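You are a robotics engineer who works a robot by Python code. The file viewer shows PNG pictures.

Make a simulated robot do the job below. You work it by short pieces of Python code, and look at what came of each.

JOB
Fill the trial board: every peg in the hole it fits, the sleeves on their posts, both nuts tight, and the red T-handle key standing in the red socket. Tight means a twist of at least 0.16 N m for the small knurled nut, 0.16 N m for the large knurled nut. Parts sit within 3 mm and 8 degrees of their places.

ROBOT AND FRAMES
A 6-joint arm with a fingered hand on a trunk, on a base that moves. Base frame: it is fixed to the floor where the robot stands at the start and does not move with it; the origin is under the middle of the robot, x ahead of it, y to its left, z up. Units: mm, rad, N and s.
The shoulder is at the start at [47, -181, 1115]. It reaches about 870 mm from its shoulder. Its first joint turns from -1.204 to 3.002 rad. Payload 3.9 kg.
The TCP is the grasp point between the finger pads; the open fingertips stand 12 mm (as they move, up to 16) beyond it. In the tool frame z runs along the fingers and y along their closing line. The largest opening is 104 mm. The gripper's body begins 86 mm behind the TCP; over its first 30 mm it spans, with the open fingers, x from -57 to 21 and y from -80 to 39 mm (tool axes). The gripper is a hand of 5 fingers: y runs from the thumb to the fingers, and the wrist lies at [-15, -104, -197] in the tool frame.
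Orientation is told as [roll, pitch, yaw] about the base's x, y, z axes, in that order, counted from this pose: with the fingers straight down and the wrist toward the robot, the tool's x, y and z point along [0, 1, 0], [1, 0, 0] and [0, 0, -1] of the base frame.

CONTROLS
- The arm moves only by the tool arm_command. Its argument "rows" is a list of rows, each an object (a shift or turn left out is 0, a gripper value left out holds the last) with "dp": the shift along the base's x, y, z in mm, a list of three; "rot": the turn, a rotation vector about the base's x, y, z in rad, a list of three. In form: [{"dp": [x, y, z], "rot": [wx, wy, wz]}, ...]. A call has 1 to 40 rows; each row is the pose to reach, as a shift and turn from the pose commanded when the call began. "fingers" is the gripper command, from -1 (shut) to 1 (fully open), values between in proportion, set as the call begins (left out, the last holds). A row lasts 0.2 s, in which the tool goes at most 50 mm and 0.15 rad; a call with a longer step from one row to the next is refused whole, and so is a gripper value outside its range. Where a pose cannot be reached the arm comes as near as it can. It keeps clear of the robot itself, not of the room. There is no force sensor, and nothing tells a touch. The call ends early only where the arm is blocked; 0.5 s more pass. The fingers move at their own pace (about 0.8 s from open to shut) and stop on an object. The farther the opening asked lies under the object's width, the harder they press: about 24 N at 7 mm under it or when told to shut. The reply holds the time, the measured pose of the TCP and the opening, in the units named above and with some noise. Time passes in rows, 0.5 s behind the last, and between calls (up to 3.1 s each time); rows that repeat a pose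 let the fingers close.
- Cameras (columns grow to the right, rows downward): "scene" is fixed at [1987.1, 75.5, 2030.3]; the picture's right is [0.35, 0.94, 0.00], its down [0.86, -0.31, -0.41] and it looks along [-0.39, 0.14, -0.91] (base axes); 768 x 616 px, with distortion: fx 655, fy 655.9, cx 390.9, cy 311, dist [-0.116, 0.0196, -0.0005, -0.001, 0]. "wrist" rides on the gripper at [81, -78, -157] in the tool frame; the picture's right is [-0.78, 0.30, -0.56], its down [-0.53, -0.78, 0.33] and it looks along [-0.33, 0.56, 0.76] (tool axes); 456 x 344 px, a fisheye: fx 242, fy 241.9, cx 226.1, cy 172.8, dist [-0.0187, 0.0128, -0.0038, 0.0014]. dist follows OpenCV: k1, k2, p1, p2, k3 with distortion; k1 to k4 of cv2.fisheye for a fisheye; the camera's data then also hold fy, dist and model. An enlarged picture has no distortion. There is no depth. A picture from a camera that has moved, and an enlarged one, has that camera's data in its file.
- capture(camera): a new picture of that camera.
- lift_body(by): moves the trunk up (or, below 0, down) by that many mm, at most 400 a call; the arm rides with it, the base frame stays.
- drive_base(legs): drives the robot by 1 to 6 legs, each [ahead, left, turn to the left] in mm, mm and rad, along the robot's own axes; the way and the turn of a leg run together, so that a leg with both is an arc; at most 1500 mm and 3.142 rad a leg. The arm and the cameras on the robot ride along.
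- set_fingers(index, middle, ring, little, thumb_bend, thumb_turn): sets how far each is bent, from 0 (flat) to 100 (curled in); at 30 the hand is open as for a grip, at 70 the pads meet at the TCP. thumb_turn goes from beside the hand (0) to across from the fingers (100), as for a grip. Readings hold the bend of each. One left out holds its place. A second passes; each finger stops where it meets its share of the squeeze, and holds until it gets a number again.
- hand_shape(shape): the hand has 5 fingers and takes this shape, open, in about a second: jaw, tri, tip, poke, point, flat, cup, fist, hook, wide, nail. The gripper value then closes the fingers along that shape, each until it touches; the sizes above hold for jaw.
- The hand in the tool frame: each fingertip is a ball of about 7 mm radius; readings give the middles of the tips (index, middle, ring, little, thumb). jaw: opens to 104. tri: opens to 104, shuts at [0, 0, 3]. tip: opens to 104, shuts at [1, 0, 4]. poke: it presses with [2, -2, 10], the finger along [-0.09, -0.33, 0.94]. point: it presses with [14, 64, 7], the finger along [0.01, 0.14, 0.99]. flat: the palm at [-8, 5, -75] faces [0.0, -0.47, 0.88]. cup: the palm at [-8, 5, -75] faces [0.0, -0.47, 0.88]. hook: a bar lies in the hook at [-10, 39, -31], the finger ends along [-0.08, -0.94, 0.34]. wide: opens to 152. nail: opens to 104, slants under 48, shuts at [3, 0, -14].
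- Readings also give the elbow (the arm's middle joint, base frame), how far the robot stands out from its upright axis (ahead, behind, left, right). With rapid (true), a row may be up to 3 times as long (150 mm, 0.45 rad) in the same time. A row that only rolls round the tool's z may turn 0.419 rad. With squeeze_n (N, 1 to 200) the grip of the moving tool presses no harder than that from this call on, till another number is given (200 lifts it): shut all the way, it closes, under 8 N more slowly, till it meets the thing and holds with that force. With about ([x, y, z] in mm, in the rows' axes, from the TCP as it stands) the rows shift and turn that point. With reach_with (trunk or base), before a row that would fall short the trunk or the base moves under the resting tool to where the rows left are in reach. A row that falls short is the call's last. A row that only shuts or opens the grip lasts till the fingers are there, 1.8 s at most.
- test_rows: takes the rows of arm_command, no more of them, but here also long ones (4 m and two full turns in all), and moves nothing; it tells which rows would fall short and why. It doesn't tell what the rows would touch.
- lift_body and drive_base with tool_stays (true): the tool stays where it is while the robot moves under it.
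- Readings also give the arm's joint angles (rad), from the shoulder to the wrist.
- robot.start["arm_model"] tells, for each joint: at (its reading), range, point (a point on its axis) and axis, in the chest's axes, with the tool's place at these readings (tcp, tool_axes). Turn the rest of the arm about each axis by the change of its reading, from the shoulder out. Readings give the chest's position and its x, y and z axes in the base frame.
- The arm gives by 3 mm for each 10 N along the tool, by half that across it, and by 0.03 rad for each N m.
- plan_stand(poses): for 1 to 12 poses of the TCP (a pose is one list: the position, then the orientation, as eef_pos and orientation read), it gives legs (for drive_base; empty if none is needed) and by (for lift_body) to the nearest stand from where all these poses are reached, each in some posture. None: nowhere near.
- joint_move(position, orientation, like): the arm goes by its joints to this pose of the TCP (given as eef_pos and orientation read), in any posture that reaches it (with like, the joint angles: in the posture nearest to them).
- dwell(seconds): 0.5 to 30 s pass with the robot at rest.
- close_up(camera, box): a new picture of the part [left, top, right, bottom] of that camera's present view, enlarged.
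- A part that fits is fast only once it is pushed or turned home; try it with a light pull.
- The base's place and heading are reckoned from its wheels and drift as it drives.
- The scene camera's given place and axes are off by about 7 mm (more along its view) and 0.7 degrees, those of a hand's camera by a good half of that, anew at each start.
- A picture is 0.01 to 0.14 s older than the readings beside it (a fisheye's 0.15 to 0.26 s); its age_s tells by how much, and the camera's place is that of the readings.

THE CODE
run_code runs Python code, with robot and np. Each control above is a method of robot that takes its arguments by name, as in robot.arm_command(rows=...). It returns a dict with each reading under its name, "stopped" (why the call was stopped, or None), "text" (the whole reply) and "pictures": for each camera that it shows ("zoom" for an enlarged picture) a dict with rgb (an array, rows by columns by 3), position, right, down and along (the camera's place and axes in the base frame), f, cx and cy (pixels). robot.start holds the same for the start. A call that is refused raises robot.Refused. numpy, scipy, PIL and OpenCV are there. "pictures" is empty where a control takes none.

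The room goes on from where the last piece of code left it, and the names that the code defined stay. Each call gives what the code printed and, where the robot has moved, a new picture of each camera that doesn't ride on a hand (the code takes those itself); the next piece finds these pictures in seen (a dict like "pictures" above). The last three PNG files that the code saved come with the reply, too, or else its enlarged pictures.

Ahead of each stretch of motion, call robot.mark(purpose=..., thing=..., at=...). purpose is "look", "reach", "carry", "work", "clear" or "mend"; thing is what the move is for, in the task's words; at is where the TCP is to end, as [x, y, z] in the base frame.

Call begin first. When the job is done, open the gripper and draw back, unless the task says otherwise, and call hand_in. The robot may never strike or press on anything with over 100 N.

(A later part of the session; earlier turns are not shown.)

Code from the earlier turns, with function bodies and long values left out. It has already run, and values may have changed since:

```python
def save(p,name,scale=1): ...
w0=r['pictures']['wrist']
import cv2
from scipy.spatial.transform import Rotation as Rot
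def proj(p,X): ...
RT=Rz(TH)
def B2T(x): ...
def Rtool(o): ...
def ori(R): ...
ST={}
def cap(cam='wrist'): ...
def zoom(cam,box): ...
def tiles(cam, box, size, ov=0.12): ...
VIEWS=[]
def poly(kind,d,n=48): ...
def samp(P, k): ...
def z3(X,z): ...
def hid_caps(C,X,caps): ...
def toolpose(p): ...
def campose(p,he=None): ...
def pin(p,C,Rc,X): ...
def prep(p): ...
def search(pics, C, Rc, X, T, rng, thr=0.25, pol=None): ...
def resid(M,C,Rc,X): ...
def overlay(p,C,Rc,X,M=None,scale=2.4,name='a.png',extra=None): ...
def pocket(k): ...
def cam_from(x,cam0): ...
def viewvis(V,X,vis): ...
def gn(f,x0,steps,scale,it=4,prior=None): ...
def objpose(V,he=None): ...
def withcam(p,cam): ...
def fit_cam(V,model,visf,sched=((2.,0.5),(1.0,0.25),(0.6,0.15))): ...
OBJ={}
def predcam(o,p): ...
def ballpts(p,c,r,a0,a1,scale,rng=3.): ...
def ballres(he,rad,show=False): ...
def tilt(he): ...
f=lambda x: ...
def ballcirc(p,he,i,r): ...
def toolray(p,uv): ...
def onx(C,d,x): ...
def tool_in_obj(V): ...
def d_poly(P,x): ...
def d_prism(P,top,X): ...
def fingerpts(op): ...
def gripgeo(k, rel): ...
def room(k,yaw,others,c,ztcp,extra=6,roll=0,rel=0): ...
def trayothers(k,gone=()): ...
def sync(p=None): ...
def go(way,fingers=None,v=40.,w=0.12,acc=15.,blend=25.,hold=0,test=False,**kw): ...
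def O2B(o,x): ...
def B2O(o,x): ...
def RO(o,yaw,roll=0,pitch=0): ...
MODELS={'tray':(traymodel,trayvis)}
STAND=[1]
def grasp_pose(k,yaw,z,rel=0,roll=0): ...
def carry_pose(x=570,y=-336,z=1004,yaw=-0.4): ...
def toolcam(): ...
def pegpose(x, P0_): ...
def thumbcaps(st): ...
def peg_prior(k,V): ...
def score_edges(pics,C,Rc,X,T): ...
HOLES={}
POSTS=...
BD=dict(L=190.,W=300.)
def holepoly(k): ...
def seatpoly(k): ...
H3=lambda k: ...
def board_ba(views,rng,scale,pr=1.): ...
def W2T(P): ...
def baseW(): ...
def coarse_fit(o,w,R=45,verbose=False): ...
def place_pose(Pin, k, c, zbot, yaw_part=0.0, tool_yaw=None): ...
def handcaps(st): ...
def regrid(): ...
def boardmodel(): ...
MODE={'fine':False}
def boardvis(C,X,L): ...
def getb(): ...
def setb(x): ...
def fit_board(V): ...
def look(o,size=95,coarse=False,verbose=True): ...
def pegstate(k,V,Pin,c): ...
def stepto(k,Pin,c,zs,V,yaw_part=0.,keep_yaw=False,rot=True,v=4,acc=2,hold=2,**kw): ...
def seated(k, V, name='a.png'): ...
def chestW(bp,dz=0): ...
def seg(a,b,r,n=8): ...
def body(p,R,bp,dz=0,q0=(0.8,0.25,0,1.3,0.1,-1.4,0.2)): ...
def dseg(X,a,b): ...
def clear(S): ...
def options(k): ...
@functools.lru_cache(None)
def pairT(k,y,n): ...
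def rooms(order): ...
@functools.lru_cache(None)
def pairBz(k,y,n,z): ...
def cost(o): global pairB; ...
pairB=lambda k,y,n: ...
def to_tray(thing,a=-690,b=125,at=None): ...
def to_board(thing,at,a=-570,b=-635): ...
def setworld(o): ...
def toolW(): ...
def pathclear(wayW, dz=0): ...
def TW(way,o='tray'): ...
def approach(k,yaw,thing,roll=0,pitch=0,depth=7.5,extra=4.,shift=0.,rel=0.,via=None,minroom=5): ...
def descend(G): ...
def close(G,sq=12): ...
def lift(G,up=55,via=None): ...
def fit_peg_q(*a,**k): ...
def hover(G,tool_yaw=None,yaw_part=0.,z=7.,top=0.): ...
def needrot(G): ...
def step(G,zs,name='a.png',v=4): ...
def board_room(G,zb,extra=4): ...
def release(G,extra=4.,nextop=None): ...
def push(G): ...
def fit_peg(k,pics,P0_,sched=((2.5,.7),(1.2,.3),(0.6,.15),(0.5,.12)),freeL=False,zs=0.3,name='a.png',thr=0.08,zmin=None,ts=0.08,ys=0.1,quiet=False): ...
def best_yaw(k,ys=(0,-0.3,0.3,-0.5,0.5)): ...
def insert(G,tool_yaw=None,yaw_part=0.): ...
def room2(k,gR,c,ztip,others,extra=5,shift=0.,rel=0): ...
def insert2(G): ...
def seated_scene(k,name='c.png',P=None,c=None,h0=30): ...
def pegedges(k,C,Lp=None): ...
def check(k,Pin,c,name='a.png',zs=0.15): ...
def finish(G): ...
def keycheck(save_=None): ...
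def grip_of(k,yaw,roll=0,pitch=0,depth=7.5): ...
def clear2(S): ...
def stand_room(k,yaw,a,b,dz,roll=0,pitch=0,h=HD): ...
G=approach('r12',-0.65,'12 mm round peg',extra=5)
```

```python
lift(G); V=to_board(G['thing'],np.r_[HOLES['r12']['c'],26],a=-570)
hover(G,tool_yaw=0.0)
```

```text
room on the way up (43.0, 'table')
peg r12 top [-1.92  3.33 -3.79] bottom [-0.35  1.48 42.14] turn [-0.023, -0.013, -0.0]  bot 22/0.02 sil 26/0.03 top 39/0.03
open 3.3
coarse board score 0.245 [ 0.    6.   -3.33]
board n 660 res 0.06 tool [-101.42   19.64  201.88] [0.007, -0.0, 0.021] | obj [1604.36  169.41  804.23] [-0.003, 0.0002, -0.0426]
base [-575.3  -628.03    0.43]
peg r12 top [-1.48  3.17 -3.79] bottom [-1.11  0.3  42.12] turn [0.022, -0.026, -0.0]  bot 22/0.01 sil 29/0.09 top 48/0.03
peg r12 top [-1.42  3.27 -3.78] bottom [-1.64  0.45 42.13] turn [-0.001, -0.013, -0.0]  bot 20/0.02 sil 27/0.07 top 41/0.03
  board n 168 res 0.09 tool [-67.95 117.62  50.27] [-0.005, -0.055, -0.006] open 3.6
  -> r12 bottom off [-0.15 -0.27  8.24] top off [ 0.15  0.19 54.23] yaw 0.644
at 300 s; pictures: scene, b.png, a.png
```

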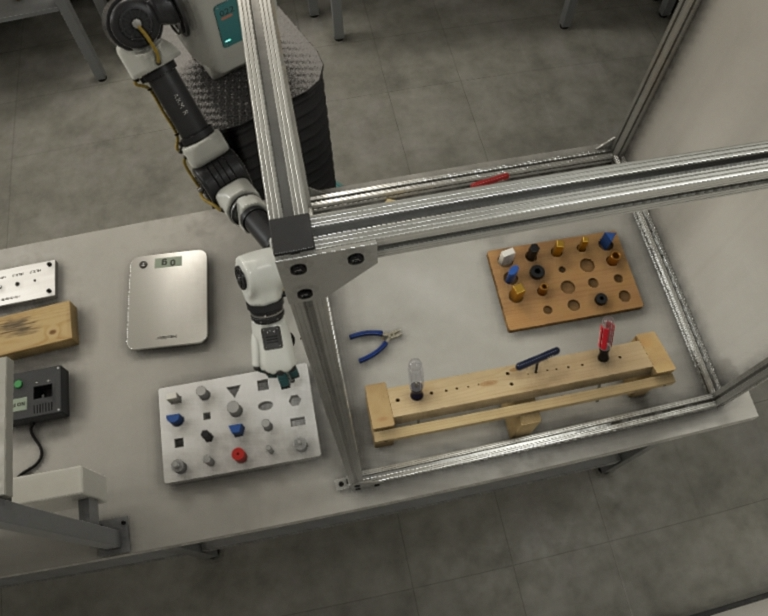

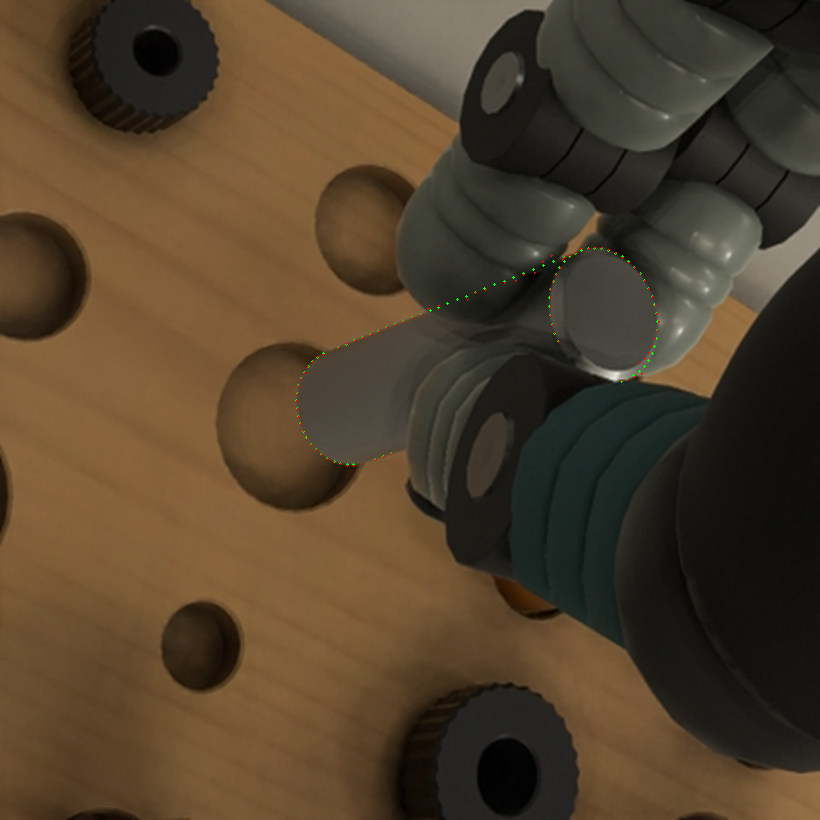

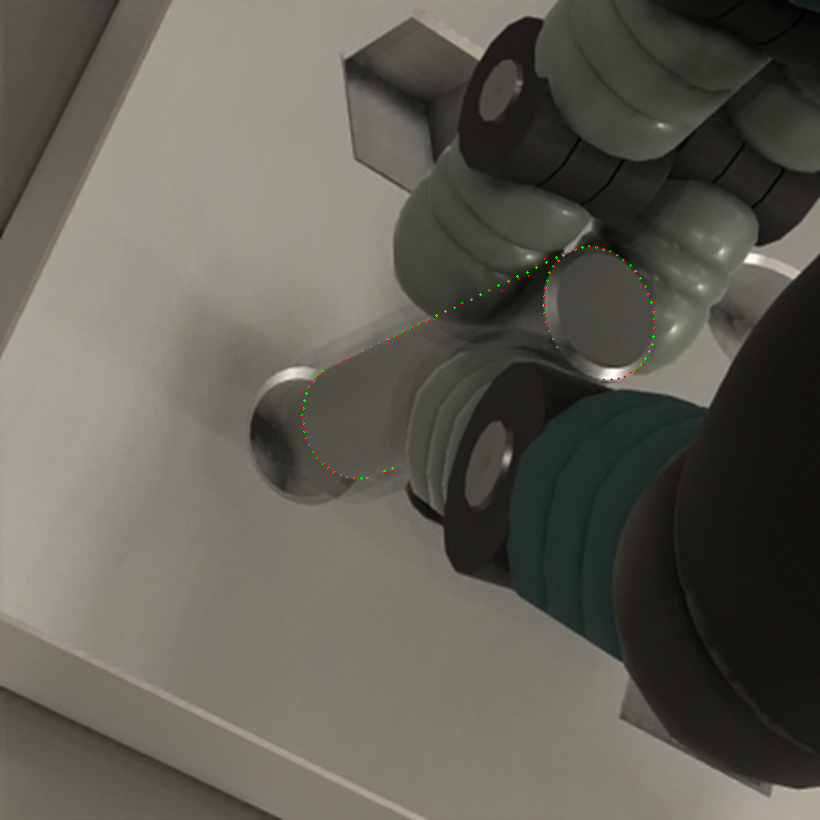

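```python
V=G['V']; X,T,L=boardmodel(); print(B2T(OBJ['board'][0]),Rot.from_matrix(RT.T@OBJ['board'][1]).as_euler('xyz').round(4).tolist())
MODE['fine']=True; vis=boardvis(V['cam'][0],X,L); MODE['fine']=False
overlay(V['peg'],*V['cam'],X[vis],V['M'],name='a.png',scale=2.2)
overlay(zoom('wrist',[110,100,290,330]),*V['cam'],X[V['M'][:,0].astype(int)],V['M'],name='b.png',scale=2.2)
```

```text
[1604.98  170.14  802.44] [-0.0024, -0.0041, -0.0372]
at 300 s; pictures: a.png, b.png
```

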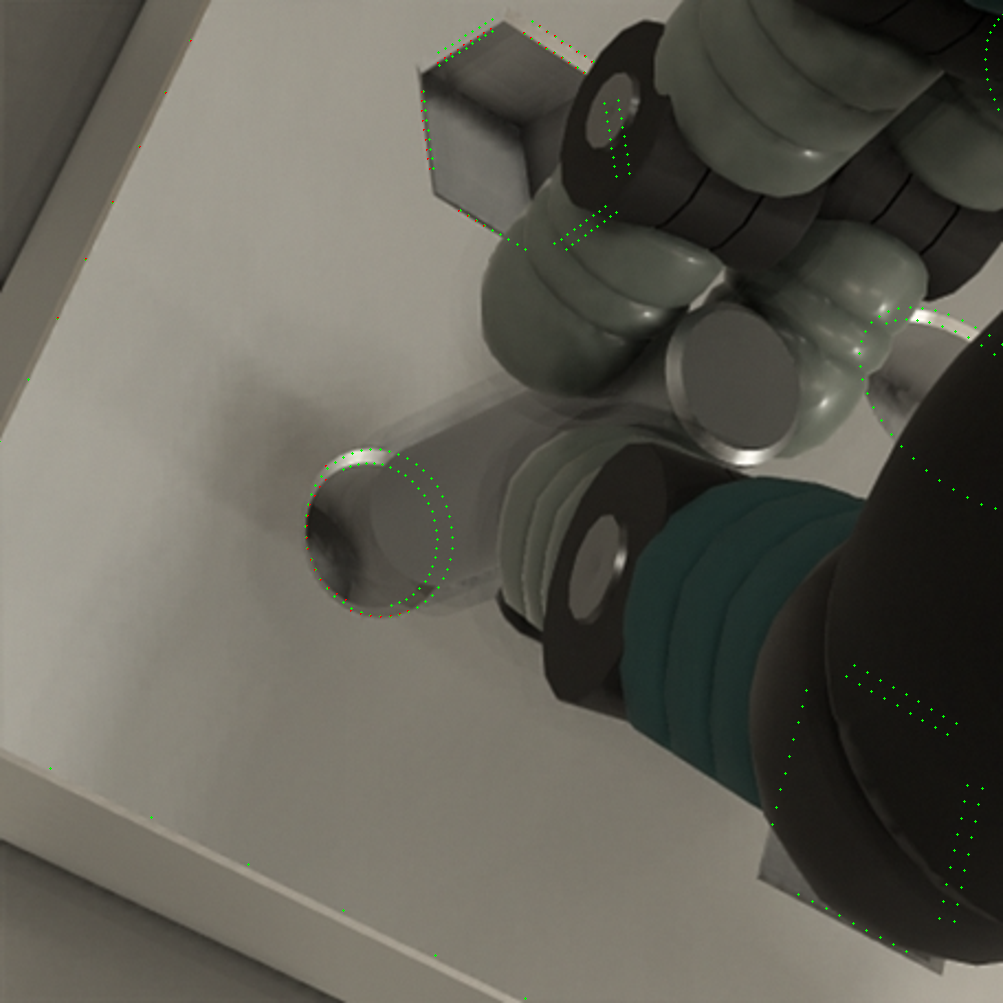

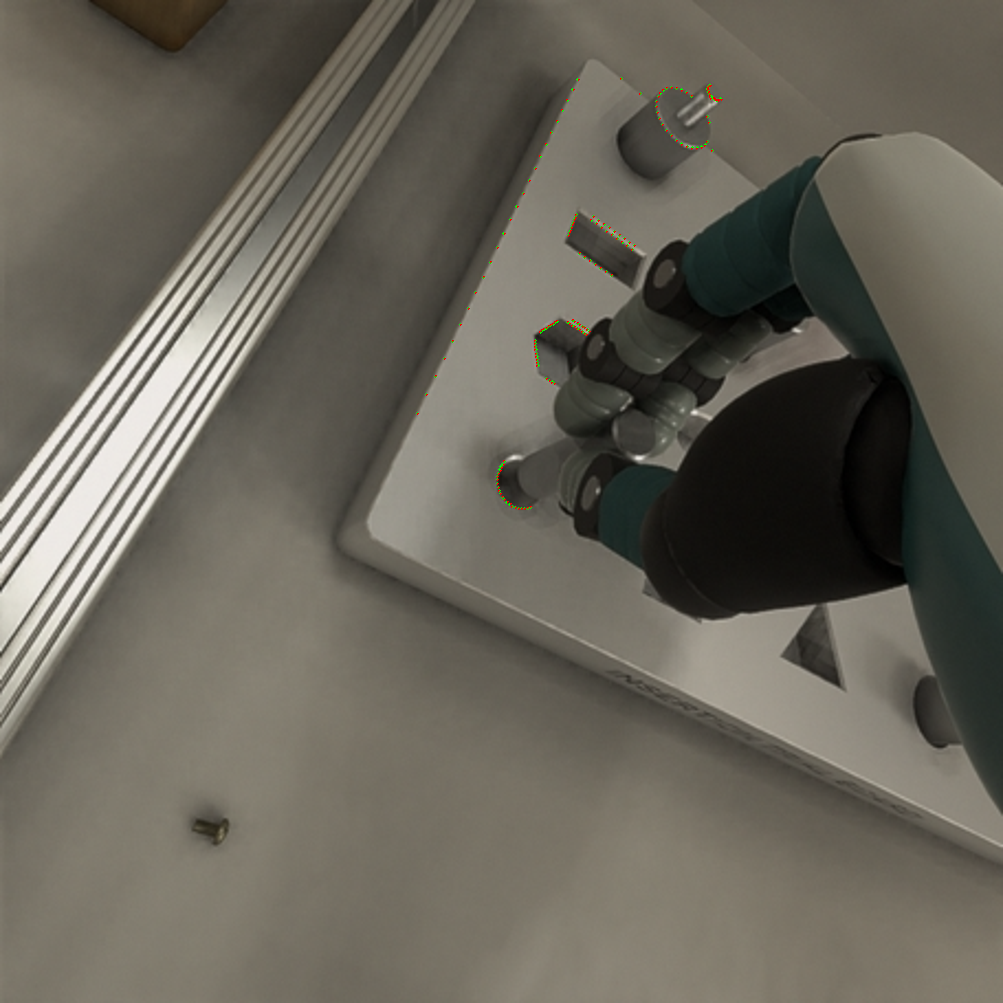

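```python
PALM=np.array([(700,335),(735,326),(790,343),(1010,548),(1060,538),(1200,570),(1200,900),(845,900),(838,795),(788,750),(753,680),(748,640),(700,662),(650,686),(600,697),(565,670),(560,630),(590,570),(630,520),(680,490),(700,470),(688,440),(676,395)])/2.5
HM=np.zeros((400,520),np.uint8); cv2.fillPoly(HM,[PALM.round().astype(np.int32)],1); HM=cv2.dilate(HM,np.ones((5,5),np.uint8))
def handcaps(st):
    F=np.array(st['fingertips']); caps=[]
    for i,mx in ((0,13),(1,-10)):
        f=F[i]
        if f[2]>-35:
            l=np.radians(np.clip((40 if i==0 else 50)+1.6*(24.7-f[1]),-20,66)); dip=f+19*np.array([0.06,np.sin(l),-np.cos(l)]); pip=np.array([(f[0]+mx)/2,min(dip[1]+(7 if i==0 else 11),54),-33])
            caps+=[(f,dip,9.5),(dip,pip,10.5),(pip,(mx,24,-76),12)]
    caps+=[((-25,-6,-53),(-28,25,-35),11),((-28,25,-35),(-30,25,-76),12)]
    f=F[4]; ip=np.array([0,-17+0.62*f[1],-13.])
    caps+=[(f,ip,11),(ip,(0,ip[1]*0.6-20,-42),12.5)]
    if f[1]<-30: caps+=[((0,ip[1]*0.6-20,-48),(-3,-45,-85),22)]
    if st.get('held'): caps+=[((0,0,-2),(0,0,st['held'][1]),st['held'][0])]
    return caps
def handvis(p,X,he=None):
    t,R=toolpose(p); C,Rc=campose(p,he); h=hid_caps(R.T@(C-t),(X-t)@R,handcaps(p['st']))
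    uv=np.round(proj(withcam(w0,(C,Rc)),X)).astype(int).reshape(-1,2); return ~h&(HM[np.clip(uv[:,1],0,399),np.clip(uv[:,0],0,519)]==0)
def look(o,size=95,coarse=False,verbose=True):
    w=cap(); mf,vf=MODELS[o]; model=mf(); X=model[0]
    if coarse: coarse_fit(o,w)
    C,Rc=predcam(o,w); Xb=X@OBJ[o][1].T+OBJ[o][0]; ok=handvis(w,Xb)&vf(C,X,model[2]); uv=proj(w,Xb[ok]); uv=uv[(uv[:,0]>40)&(uv[:,0]<330)&(uv[:,1]>20)&(uv[:,1]<339)]
    lo,hi=np.percentile(uv,0.5,axis=0)-6,np.percentile(uv,99.5,axis=0)+6
    V=dict(obj=o,stand=STAND[0],pics=tiles('wrist',[*lo,*hi],size),cam=(C,Rc),plain=w)
    if o=='board':
        fit_cam(V,model,vf,((4,1.2),)); fit_board(V)
    else: fit_cam(V,model,vf,((4,1.2),(2.5,.8),(1.5,0.4),(0.7,0.15)))
    OBJ[o]=objpose(V); sync(w); VIEWS.append(V)
    t,R=tool_in_obj(V); V['tool']=(t,R)
    if verbose: print(o,'n',V['n'],'res %.2f'%V['res'],'tool',t,ori(R).round(3).tolist(),'| obj',B2T(OBJ[o][0]),Rot.from_matrix(RT.T@OBJ[o][1]).as_euler('xyz').round(4).tolist())
    return V
G['V'],G['P'],G['s']=check('r12',G['P'],G['c'])
V=G['V']; overlay(zoom('wrist',[110,100,290,330]),*V['cam'],X[V['M'][:,0].astype(int)],V['M'],name='d.png',scale=2.2)
ok=False
if np.linalg.norm(G['s'][0][:2])<1.2 and insert2(G): ok=finish(G); print(ok)
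```

```text
peg r12 top [-1.42  3.28 -3.78] bottom [-1.65  0.46 42.14] turn [-0.0, -0.0, -0.0]  bot 21/0.02 sil 26/0.07 top 40/0.03
  board n 231 res 0.07 tool [-67.64 117.58  49.2 ] [-0.011, -0.06, -0.004] open 3.6
  -> r12 bottom off [ 0.37 -0.54  7.19] top off [ 0.45  0.19 53.18] yaw 0.645
peg r12 top [-1.41  3.3  -3.77] bottom [-1.65  0.45 42.14] turn [0.001, -0.0, -0.0]  sil 24/0.13 top 42/0.04
  board n 177 res 0.06 tool [-67.9  116.88  41.33] [-0.001, -0.063, -0.002] open 3.5
  -> r12 bottom off [ 0.23 -0.82 -0.7 ] top off [ 0.21 -0.52 45.3 ] yaw 0.648
push to -17.0 (np.float64(55.661829662089986), 'r16')
peg r12 top [-1.44  3.25 -3.77] bottom [-1.66  0.39 42.14] turn [-0.0, 0.001, 0.0]  sil 13/0.13 top 40/0.04
  board n 160 res 0.08 tool [-67.39 118.3   24.84] [-0.005, -0.061, -0.007] open 3.2
  -> r12 bottom off [  0.62   0.43 -17.19] top off [ 0.66  0.86 28.81] yaw 0.643
open 14.9 [ 10.1  12.9   3.1  -9.4  13.9   4.    0.3 -15.6   2.8]
board n 690 res 0.07 tool [-103.14   20.45  200.78] [0.008, -0.007, 0.026] | obj [1604.32  169.67  803.59] [-0.0016, 0.0018, -0.0412]
scene: top of r12 at 29.0 score 0.39
True
at 307 s; pictures: scene, a.png, b.png, c.png
```

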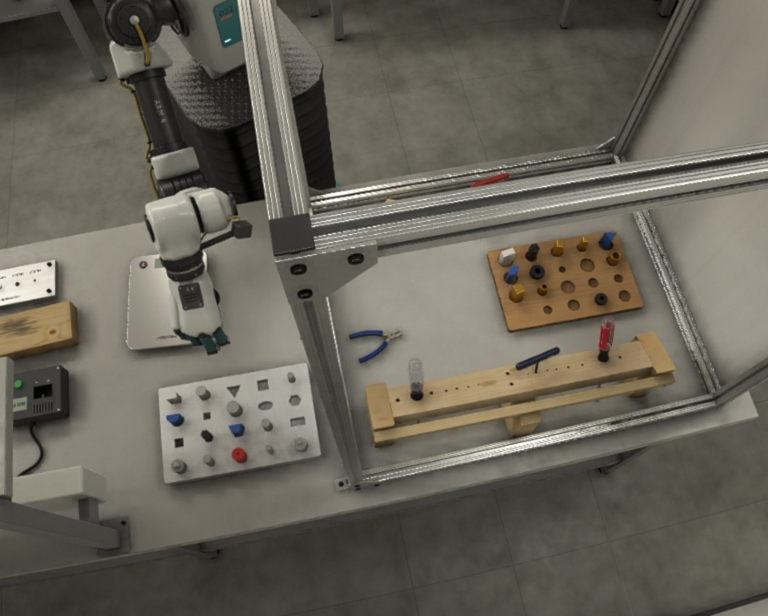

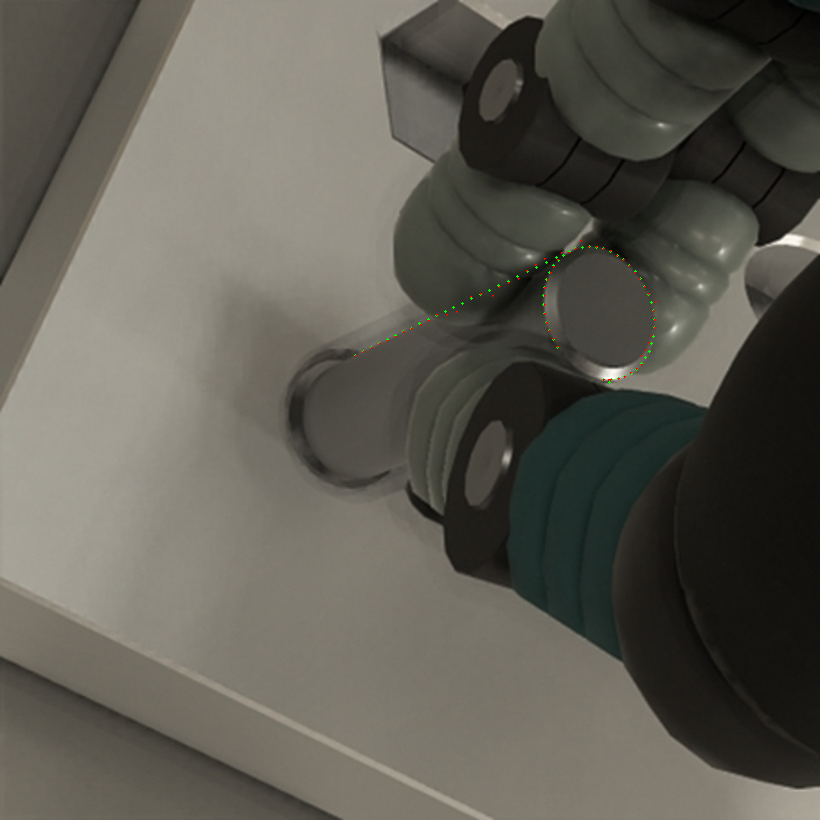

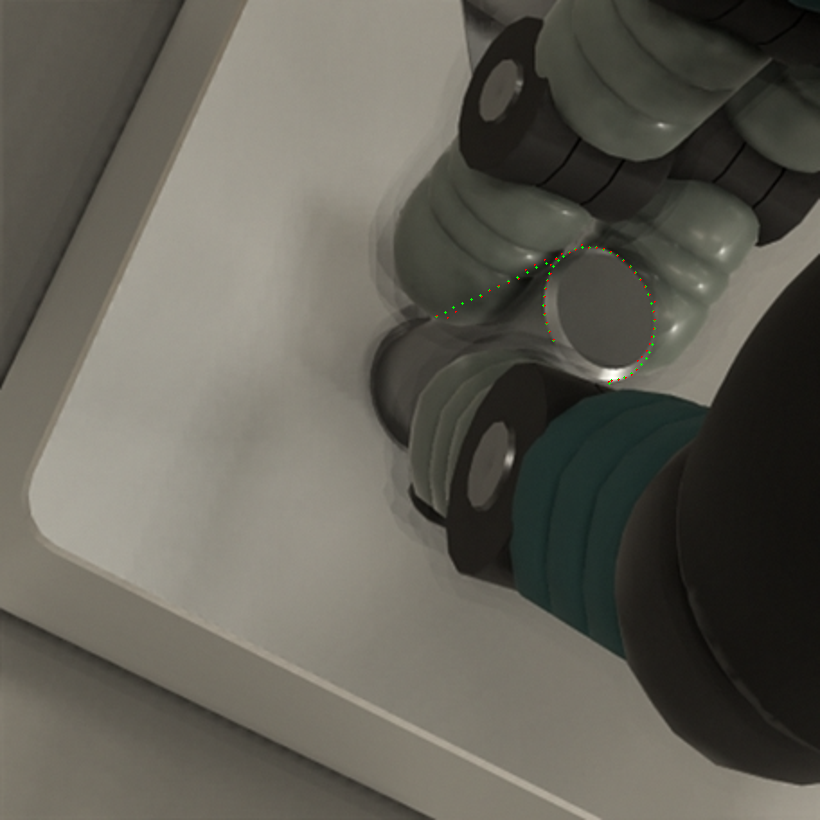

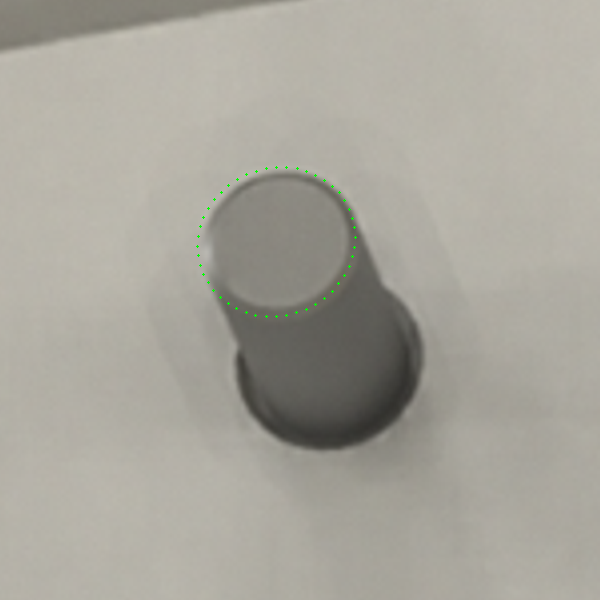

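```python
good=[V for V in VIEWS if V['obj']=='board' and V.get('n',0)>600 and V['res']<0.05 and V['tool'][0][2]<60]
print(len(good))
def profile(V,X,T,rng=2.5):
    C,Rc=V['cam']; n3=np.c_[T[:,1],-T[:,0],0*T[:,0]]; ss=np.arange(-rng,rng,0.05); acc=np.zeros(len(ss)); cnt=0; tanv=[]
    ok=viewvis(V,X,np.ones(len(X),bool))
    for x,n in zip(X[ok],n3[ok]):
        for p in V['pics']:
            uv=pin(p,C,Rc,x+ss[:,None]*n).astype(np.float32)
            if uv.min()>5 and uv.max()<450:
                v=cv2.remap(prep(p).mean(2),uv[None,:,0],uv[None,:,1],cv2.INTER_CUBIC)[0]; acc+=np.gradient(v); cnt+=1; tanv.append((C-x)@n/C[2]); break
    if cnt<5: return None
    g=np.abs(acc/cnt); pk=[i for i in range(1,len(g)-1) if g[i]>g[i-1] and g[i]>=g[i+1] and g[i]>0.25*g.max()]
    return round(float(np.mean(tanv)),2),[(round(float(ss[i]),2),round(float(acc[i]/cnt),3)) for i in pk]
X,T,L=boardmodel(); X=X.copy(); X[:,2]=0
for V in good[::4]:
    print(V['tool'][0][:2],[ (e,profile(V,X[L=='edge%d'%e],T[L=='edge%d'%e])) for e in (0,1,2)])
```

```text
18
[-66.01 -59.25] [(0, (-1.16, [(-0.95, -0.067), (0.4, 0.017), (0.55, 0.019)])), (1, (-0.61, [(-0.35, -0.223)])), (2, (0.25, [(0.1, -0.213), (0.75, -0.118)]))]
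[-21.74  -0.47] [(0, (-0.92, [(-0.75, -0.103)])), (1, (-0.35, [(-0.3, -0.302)])), (2, (0.02, [(0.1, -0.188), (0.7, -0.326)]))]
[ 19.35 -57.89] [(0, (-0.8, [(-0.85, -0.103)])), (1, (-0.7, [(-0.4, -0.243)])), (2, (-0.11, [(0.05, -0.234), (0.5, -0.276)]))]
[ -63.89 -115.04] [(0, (-1.13, [(-1.15, -0.044), (-1.0, -0.046)])), (1, (-0.91, [(-0.5, -0.198)])), (2, (0.19, [(0.15, -0.222), (0.7, -0.11), (2.35, -0.156)]))]
[21.55  2.22] [(0, (-0.87, [(-0.7, -0.117)])), (1, (-0.44, [(-0.35, -0.298)])), (2, (-0.09, [(0.1, -0.242), (0.55, -0.322)]))]
at 307 s; pictures: none, as the robot has not moved
```

```python
def boardmodel():
    X=[];T=[];L=[]; P=poly('rect',[189.6,299.6])+[-0.45,0]
    for i in range(4):
        f=np.linspace(0.04,0.96,45)[:,None]; A,B=P[i],P[(i+1)%4]; X.append(z3(A*(1-f)+B*f,-0.25)); T.append(z3(np.repeat([(B-A)/np.linalg.norm(B-A)],45,0),0)); L+=['edge%d'%i]*45
    for k,h in HOLES.items():
        x,t=samp(seatpoly(k),9); n=np.c_[t[:,1],-t[:,0]]
        X.append(z3(x+(BD['cl']+BD['c'])*n,0)); T.append(z3(t,0)); L+=['h_'+k]*len(x)
        X.append(z3(x+BD['cl']*n,-BD['cz'])); T.append(z3(t,0)); L+=['i_'+k]*len(x)
    for k,q in POSTS.items():
        for j,(d,h) in enumerate(q['cyl']):
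            x,t=samp(poly('round',[d],32),1); X.append(z3(x+q['c'],h)); T.append(z3(t,0)); L+=['t_%s%d'%(k,j)]*len(x)
    BD['T']=np.concatenate(T)
    return np.concatenate(X),np.concatenate(T),np.array(L)
MODELS['board']=(boardmodel,boardvis)
def fit_cam(V,model,visf,sched=((2.,0.5),(1.0,0.25),(0.6,0.15))):
    X,T,L=model
    if not V.get('scene'): Cw,Rw=campose(V['pics'][0])
    for rng,sc in sched:
        C,Rc=V['cam']; I=np.where(viewvis(V,X,visf(C,X,L)))[0]
        M=search(V['pics'],C,Rc,X[I],T[I],rng,thr=0.1); M[:,0]=I[M[:,0].astype(int)]; V['M']=M
        def f(x):
            C,Rc=cam_from(x,V['cam']); r=resid(M,C,Rc,X)
            if V.get('scene'): return r
            up=(Rw.T@Rc)[:2,2]; return np.r_[r,np.repeat(up/0.003*sc*0.7,12)]
        x,r,H=gn(f,np.zeros(6),[1e-5]*3+[0.01]*3,sc,2,np.array([.03]*3+[20]*3))
        V['cam']=cam_from(x,V['cam'])
    V['n']=len(M); V['res']=float(np.median(np.abs(r[:len(M)]))); return V
V=to_tray('large square peg',a=-690,b=155,at=np.r_[pocket('sq20'),34])
G=approach('sq20',0.239-np.pi/2,'large square peg',via=[(np.array([10,-40,170.]),Rtool([0,0,-0.8]))]); descend(G); close(G)
```

```text
coarse tray score 0.232 [  0. -10.  -2.]
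tray n 1002 res 0.19 tool [-14.66  76.21 209.1 ] [0.006, -0.009, 0.016] | obj [1442.68  894.41  796.27] [-0.0009, 0.0043, -0.0473]
base [-667.48  158.98    0.41]
room (32.0, 'table') 
tray n 551 res 0.18 tool [  18.74 -117.55   55.99] [-0.005, 0.001, -1.332] | obj [1445.93  896.61  794.82] [0.0005, -0.0016, -0.0454]
tray n 484 res 0.18 tool [  21.87 -116.36   33.52] [-0.001, 0.004, -1.331] | obj [1444.62  898.2   793.14] [-0.0011, 0.0035, -0.0467]
want [  21.77 -116.71   34.  ] tips [  9.1  18.6   3.1  -9.3  19.9   3.5   0.3 -19.7   3.2]
tray n 482 res 0.18 tool [  21.29 -116.41   33.23] [0.001, 0.004, -1.331] | obj [1445.25  898.12  793.58] [-0.0017, 0.0051, -0.0462]
open 16.9 tips [  8.9  15.8   4.4  -8.9  16.1   3.8  -0.4 -14.1   3.7]
peg sq20 top [ 0.37  0.78 -4.76] bottom [ 0.24  0.32 41.24] turn [0.014, -0.002, 0.043]  crease 20/0.03 sil 20/0.08 top 41/0.05
at 324 s; pictures: scene, a.png
```

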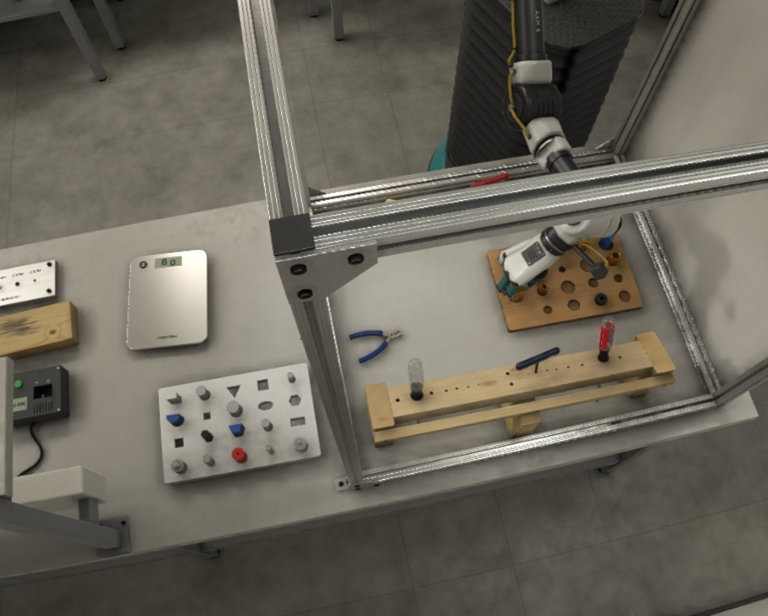

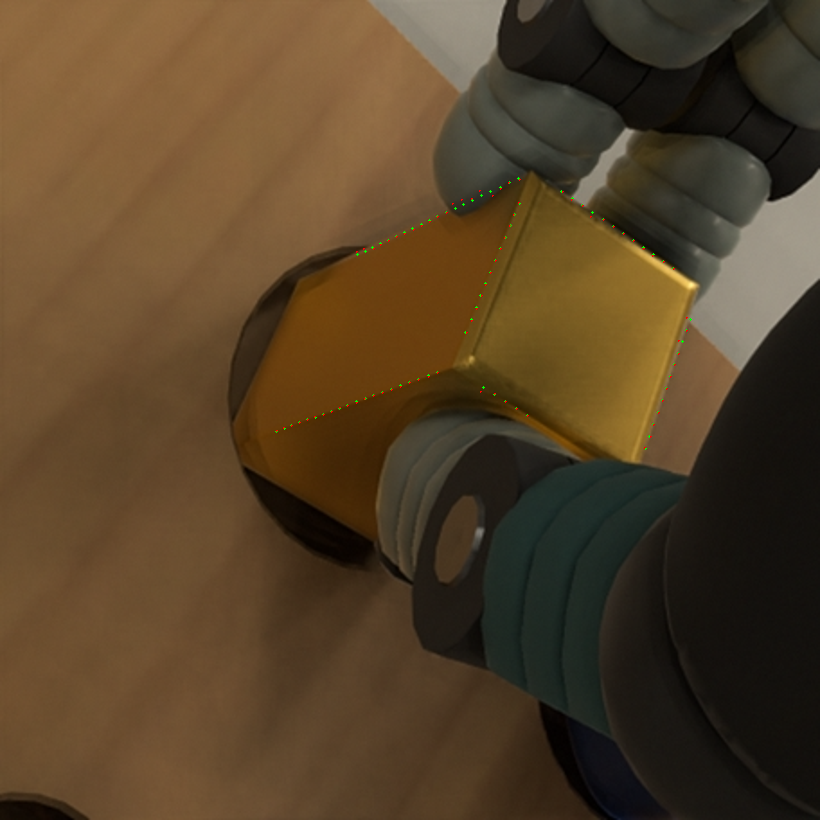

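```python
lift(G,via=[(np.array([10,-40,170.]),Rtool([0,0,-0.8]))]); V=to_board(G['thing'],np.r_[HOLES['sq20']['c'],26],a=-570); keycheck()
hover(G,yaw_part=np.pi/2)
ok=False
if insert2(G): ok=finish(G); print(ok)
```

```text
room on the way up (42.0, 'table')
peg sq20 top [-0.71  1.01 -4.74] bottom [ 0.48 -0.41 41.22] turn [0.021, 0.029, -0.0]  bot 24/0.12 crease 26/0.05 sil 26/0.14 top 38/0.18
open 17.0
coarse board score 0.245 [ 0. 10.  2.]
board n 709 res 0.08 tool [-115.41   -8.08  201.68] [0.007, -0.002, 0.01] | obj [1603.23  169.64  804.52] [0.0002, -0.0003, -0.0399]
base [-591.38 -646.06    0.41]
key: red px 6605 6594 shared 6583
peg sq20 top [ 0.16  0.1  -4.75] bottom [ 1.23  0.05 41.24] turn [-0.031, -0.002, -0.037]  bot 24/0.03 crease 25/0.02 sil 26/0.09 top 41/0.06
peg sq20 top [ 0.33  0.15 -4.73] bottom [ 1.05 -0.17 41.26] turn [0.006, -0.008, -0.013]  bot 24/0.04 crease 26/0.11 sil 26/0.05 top 41/0.07
  board n 446 res 0.04 tool [-65.27  57.59  48.41] [-0.022, -0.003, 0.003] open 17.2
  -> sq20 bottom off [-0.29 -0.28  7.14] top off [-0.08  0.03 53.13] yaw 1.580
peg sq20 top [ 0.38  0.12 -4.73] bottom [ 1.05 -0.24 41.26] turn [0.001, -0.001, 0.0]  crease 25/0.11 sil 25/0.05 top 24/0.05
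  board n 428 res 0.06 tool [-64.78  57.99  41.51] [-0.023, -0.004, 0.002] open 17.2
  -> sq20 bottom off [0.2  0.1  0.24] top off [ 0.37  0.48 46.23] yaw 1.579
push to -17.0 (np.float64(29.907994796924566), 'r24')
peg sq20 top [ 0.29  0.01 -4.73] bottom [ 0.87 -0.41 41.27] turn [0.001, -0.002, -0.008]  crease 14/0.05 sil 14/0.18 top 24/0.09
  board n 383 res 0.05 tool [-65.1   57.89  24.46] [-0.023, -0.004, 0.002] open 17.5
  -> sq20 bottom off [ -0.29  -0.19 -16.81] top off [-0.06  0.29 29.18] yaw 1.587
open 25.3 [  8.6  18.2   3.7  -9.   19.    3.8  -0.4 -20.3   3. ]
board n 745 res 0.09 tool [-118.77   -6.03  200.72] [-0.007, 0.003, 0.009] | obj [1601.82  167.37  802.95] [0.0, 0.0029, -0.0425]
scene: top of sq20 at 27.0 score 0.39
False
at 347 s; pictures: scene, a.png, b.png, c.png
```

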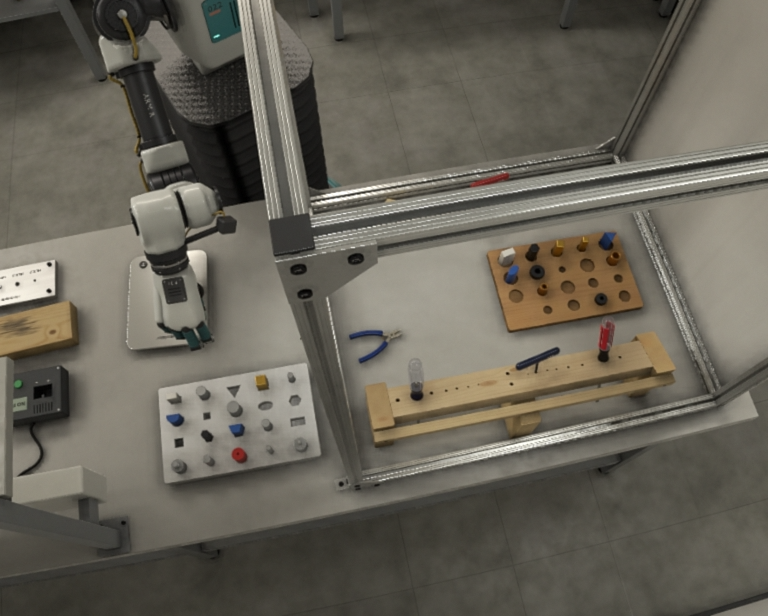

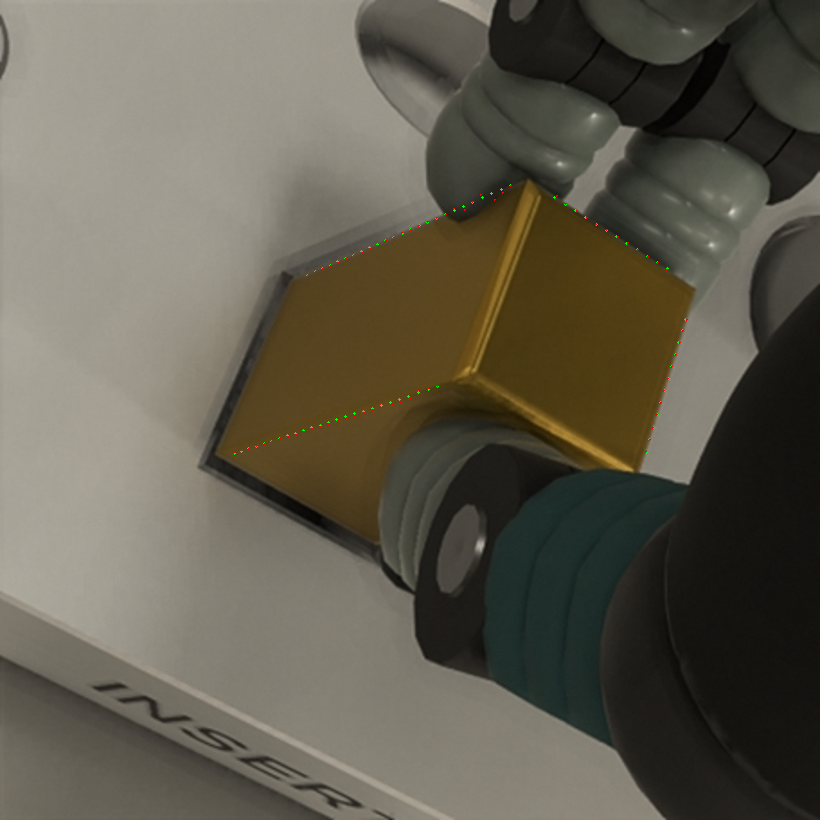

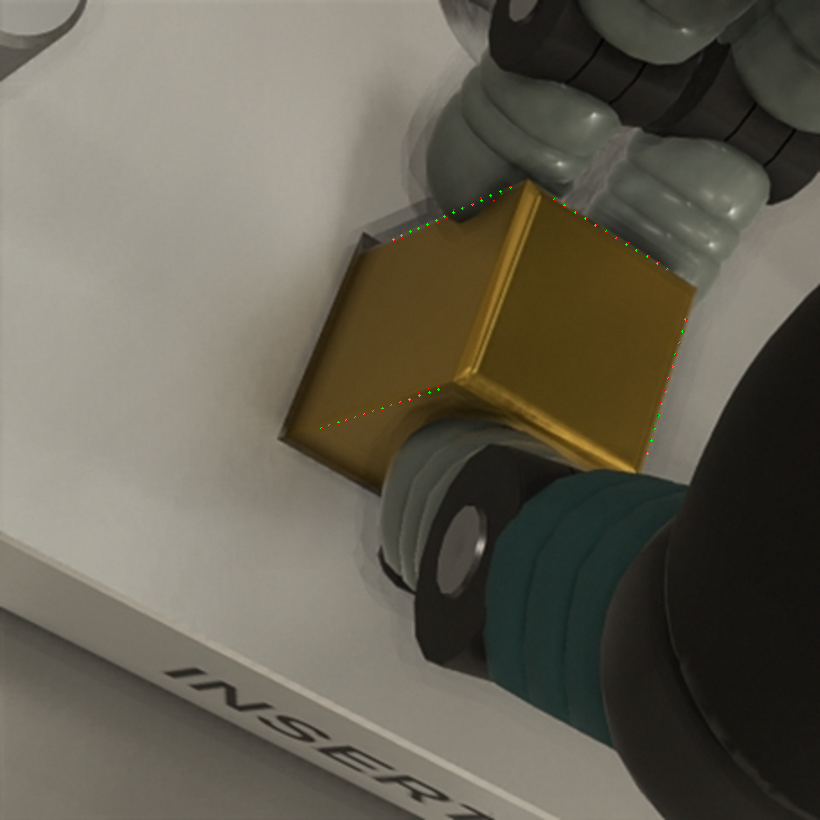

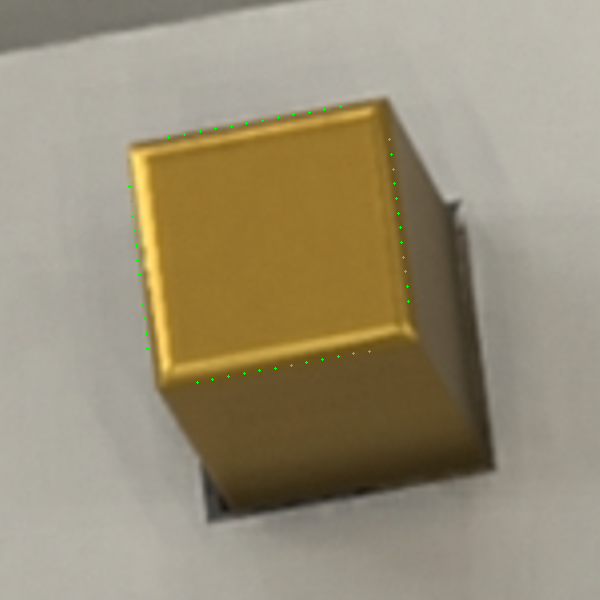

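```python
def finish(G):
    V=release(G); h=seated_scene(G['k']); return 26.4<h<32.6
V=to_tray('oval peg',a=-752,b=150,at=np.r_[pocket('ell'),34])
G=approach('ell',0.648,'oval peg',minroom=12,via=[(np.array([-25,-90,170.]),Rtool([0,0,0.55]))]); keycheck(); descend(G); close(G); keycheck()
save(zoom('scene',[420,60,600,204]),'b.png')
```

```text
coarse tray score 0.238 [  0.   -14.     4.67]
tray n 664 res 0.18 tool [-92.7   89.72 209.42] [-0.001, 0.004, 0.027] | obj [1438.05  899.24  794.34] [0.0013, 0.0012, -0.0416]
base [-750.4   161.76    0.43]
room (28.0, 'key') 
tray n 1125 res 0.16 tool [ -23.57 -115.36   54.05] [0.005, -0.003, 0.645] | obj [1440.74  897.89  794.33] [0.0015, 0.0006, -0.0431]
key: red px 6605 0 shared 0
tray n 1104 res 0.15 tool [ -20.75 -115.49   33.89] [0.001, 0.004, 0.653] | obj [1441.95  898.35  794.1 ] [-0.0003, 0.002, -0.0441]
want [ -21.23 -115.77   34.  ] tips [  8.   16.7   4.7  -9.5  17.3   4.6  -0.5 -16.7   3.4]
tray n 1106 res 0.16 tool [ -20.87 -115.76   33.9 ] [-0.0, 0.003, 0.652] | obj [1441.73  898.3   793.81] [-0.0001, 0.003, -0.0437]
open 10.7 tips [  8.8  11.9   4.1  -7.5  12.    4.   -0.2 -12.9   3.1]
peg ell top [ 0.17  0.46 -4.1 ] bottom [ 1.7  -1.74 41.82] turn [0.052, 0.032, 0.055]  sil 20/0.01 top 39/0.05
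key: red px 6605 0 shared 0
at 363 s; pictures: scene, a.png, b.png
```

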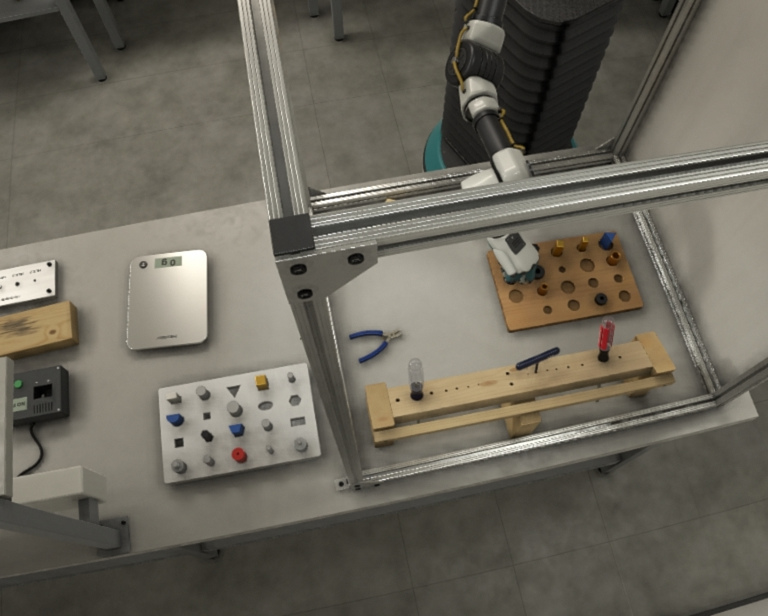

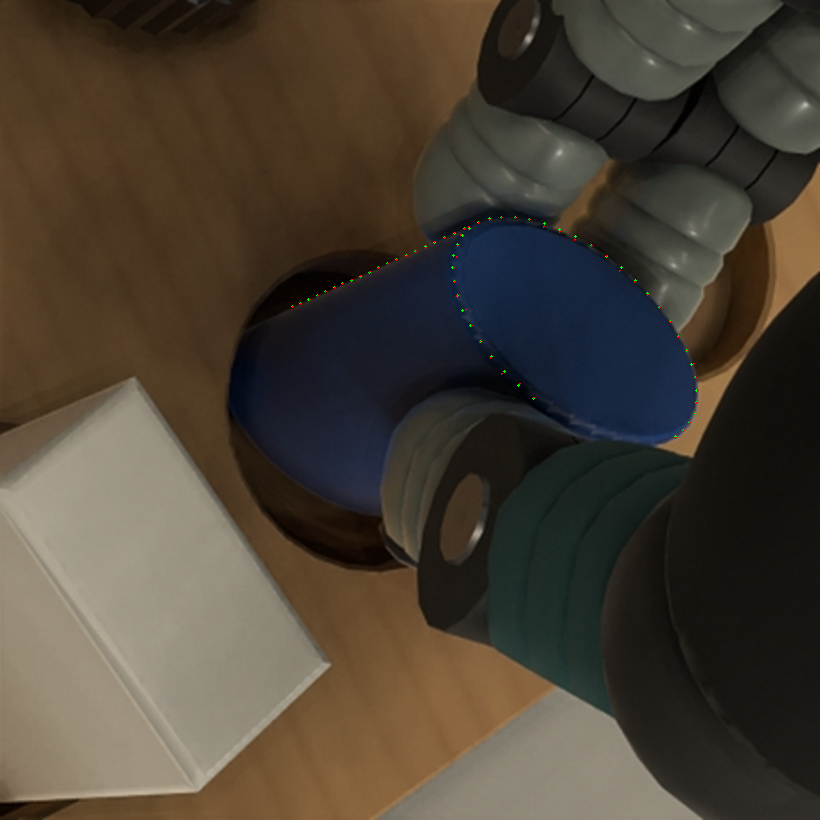

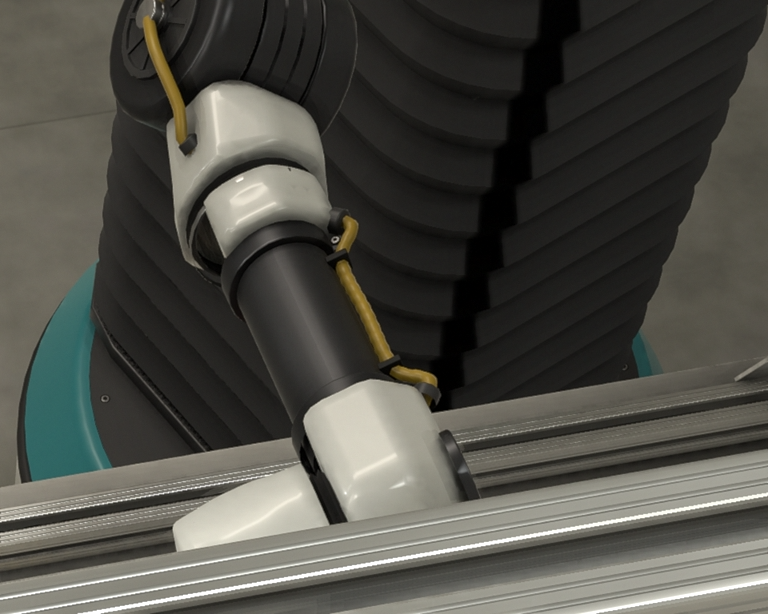

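```python
lift(G,via=[(np.array([-25,-90,170.]),Rtool([0,0,0.55]))]); keycheck(); V=to_board(G['thing'],np.r_[HOLES['ell']['c'],26],a=-565); keycheck()
hover(G)
```

```text
room on the way up (37.0, 'panel')
peg ell top [-0.22 -0.56 -4.09] bottom [ 1.1   0.04 41.89] turn [-0.059, -0.005, 0.046]  bot 20/0.04 sil 26/0.03 top 36/0.08
open 9.3
key: red px 6605 6625 shared 6594
coarse board score 0.240 [ -0.01   9.33 -11.33]
board n 711 res 0.09 tool [-111.55   -8.7   204.21] [-0.005, -0.005, 0.009] | obj [1601.08  161.9   803.04] [-0.0003, 0.0021, -0.042]
base [-583.19 -650.71    0.41]
key: red px 6605 6598 shared 6582
peg ell top [-0.15 -0.46 -4.08] bottom [-1.72 -0.22 41.9 ] turn [0.008, -0.062, 0.021]  bot 19/0.01 sil 26/0.02 top 38/0.05
peg ell top [-0.22 -0.36 -4.06] bottom [-1.95 -0.24 41.91] turn [0.003, -0.003, -0.0]  bot 19/0.06 sil 26/0.02 top 38/0.07
  board n 515 res 0.05 tool [-22.01  59.05  48.91] [0.035, 0.006, 0.127] open 9.1
  -> ell bottom off [-0.4   0.52  6.96] top off [-0.25  0.65 52.96] yaw 0.002
at 379 s; pictures: scene, b.png, a.png
```

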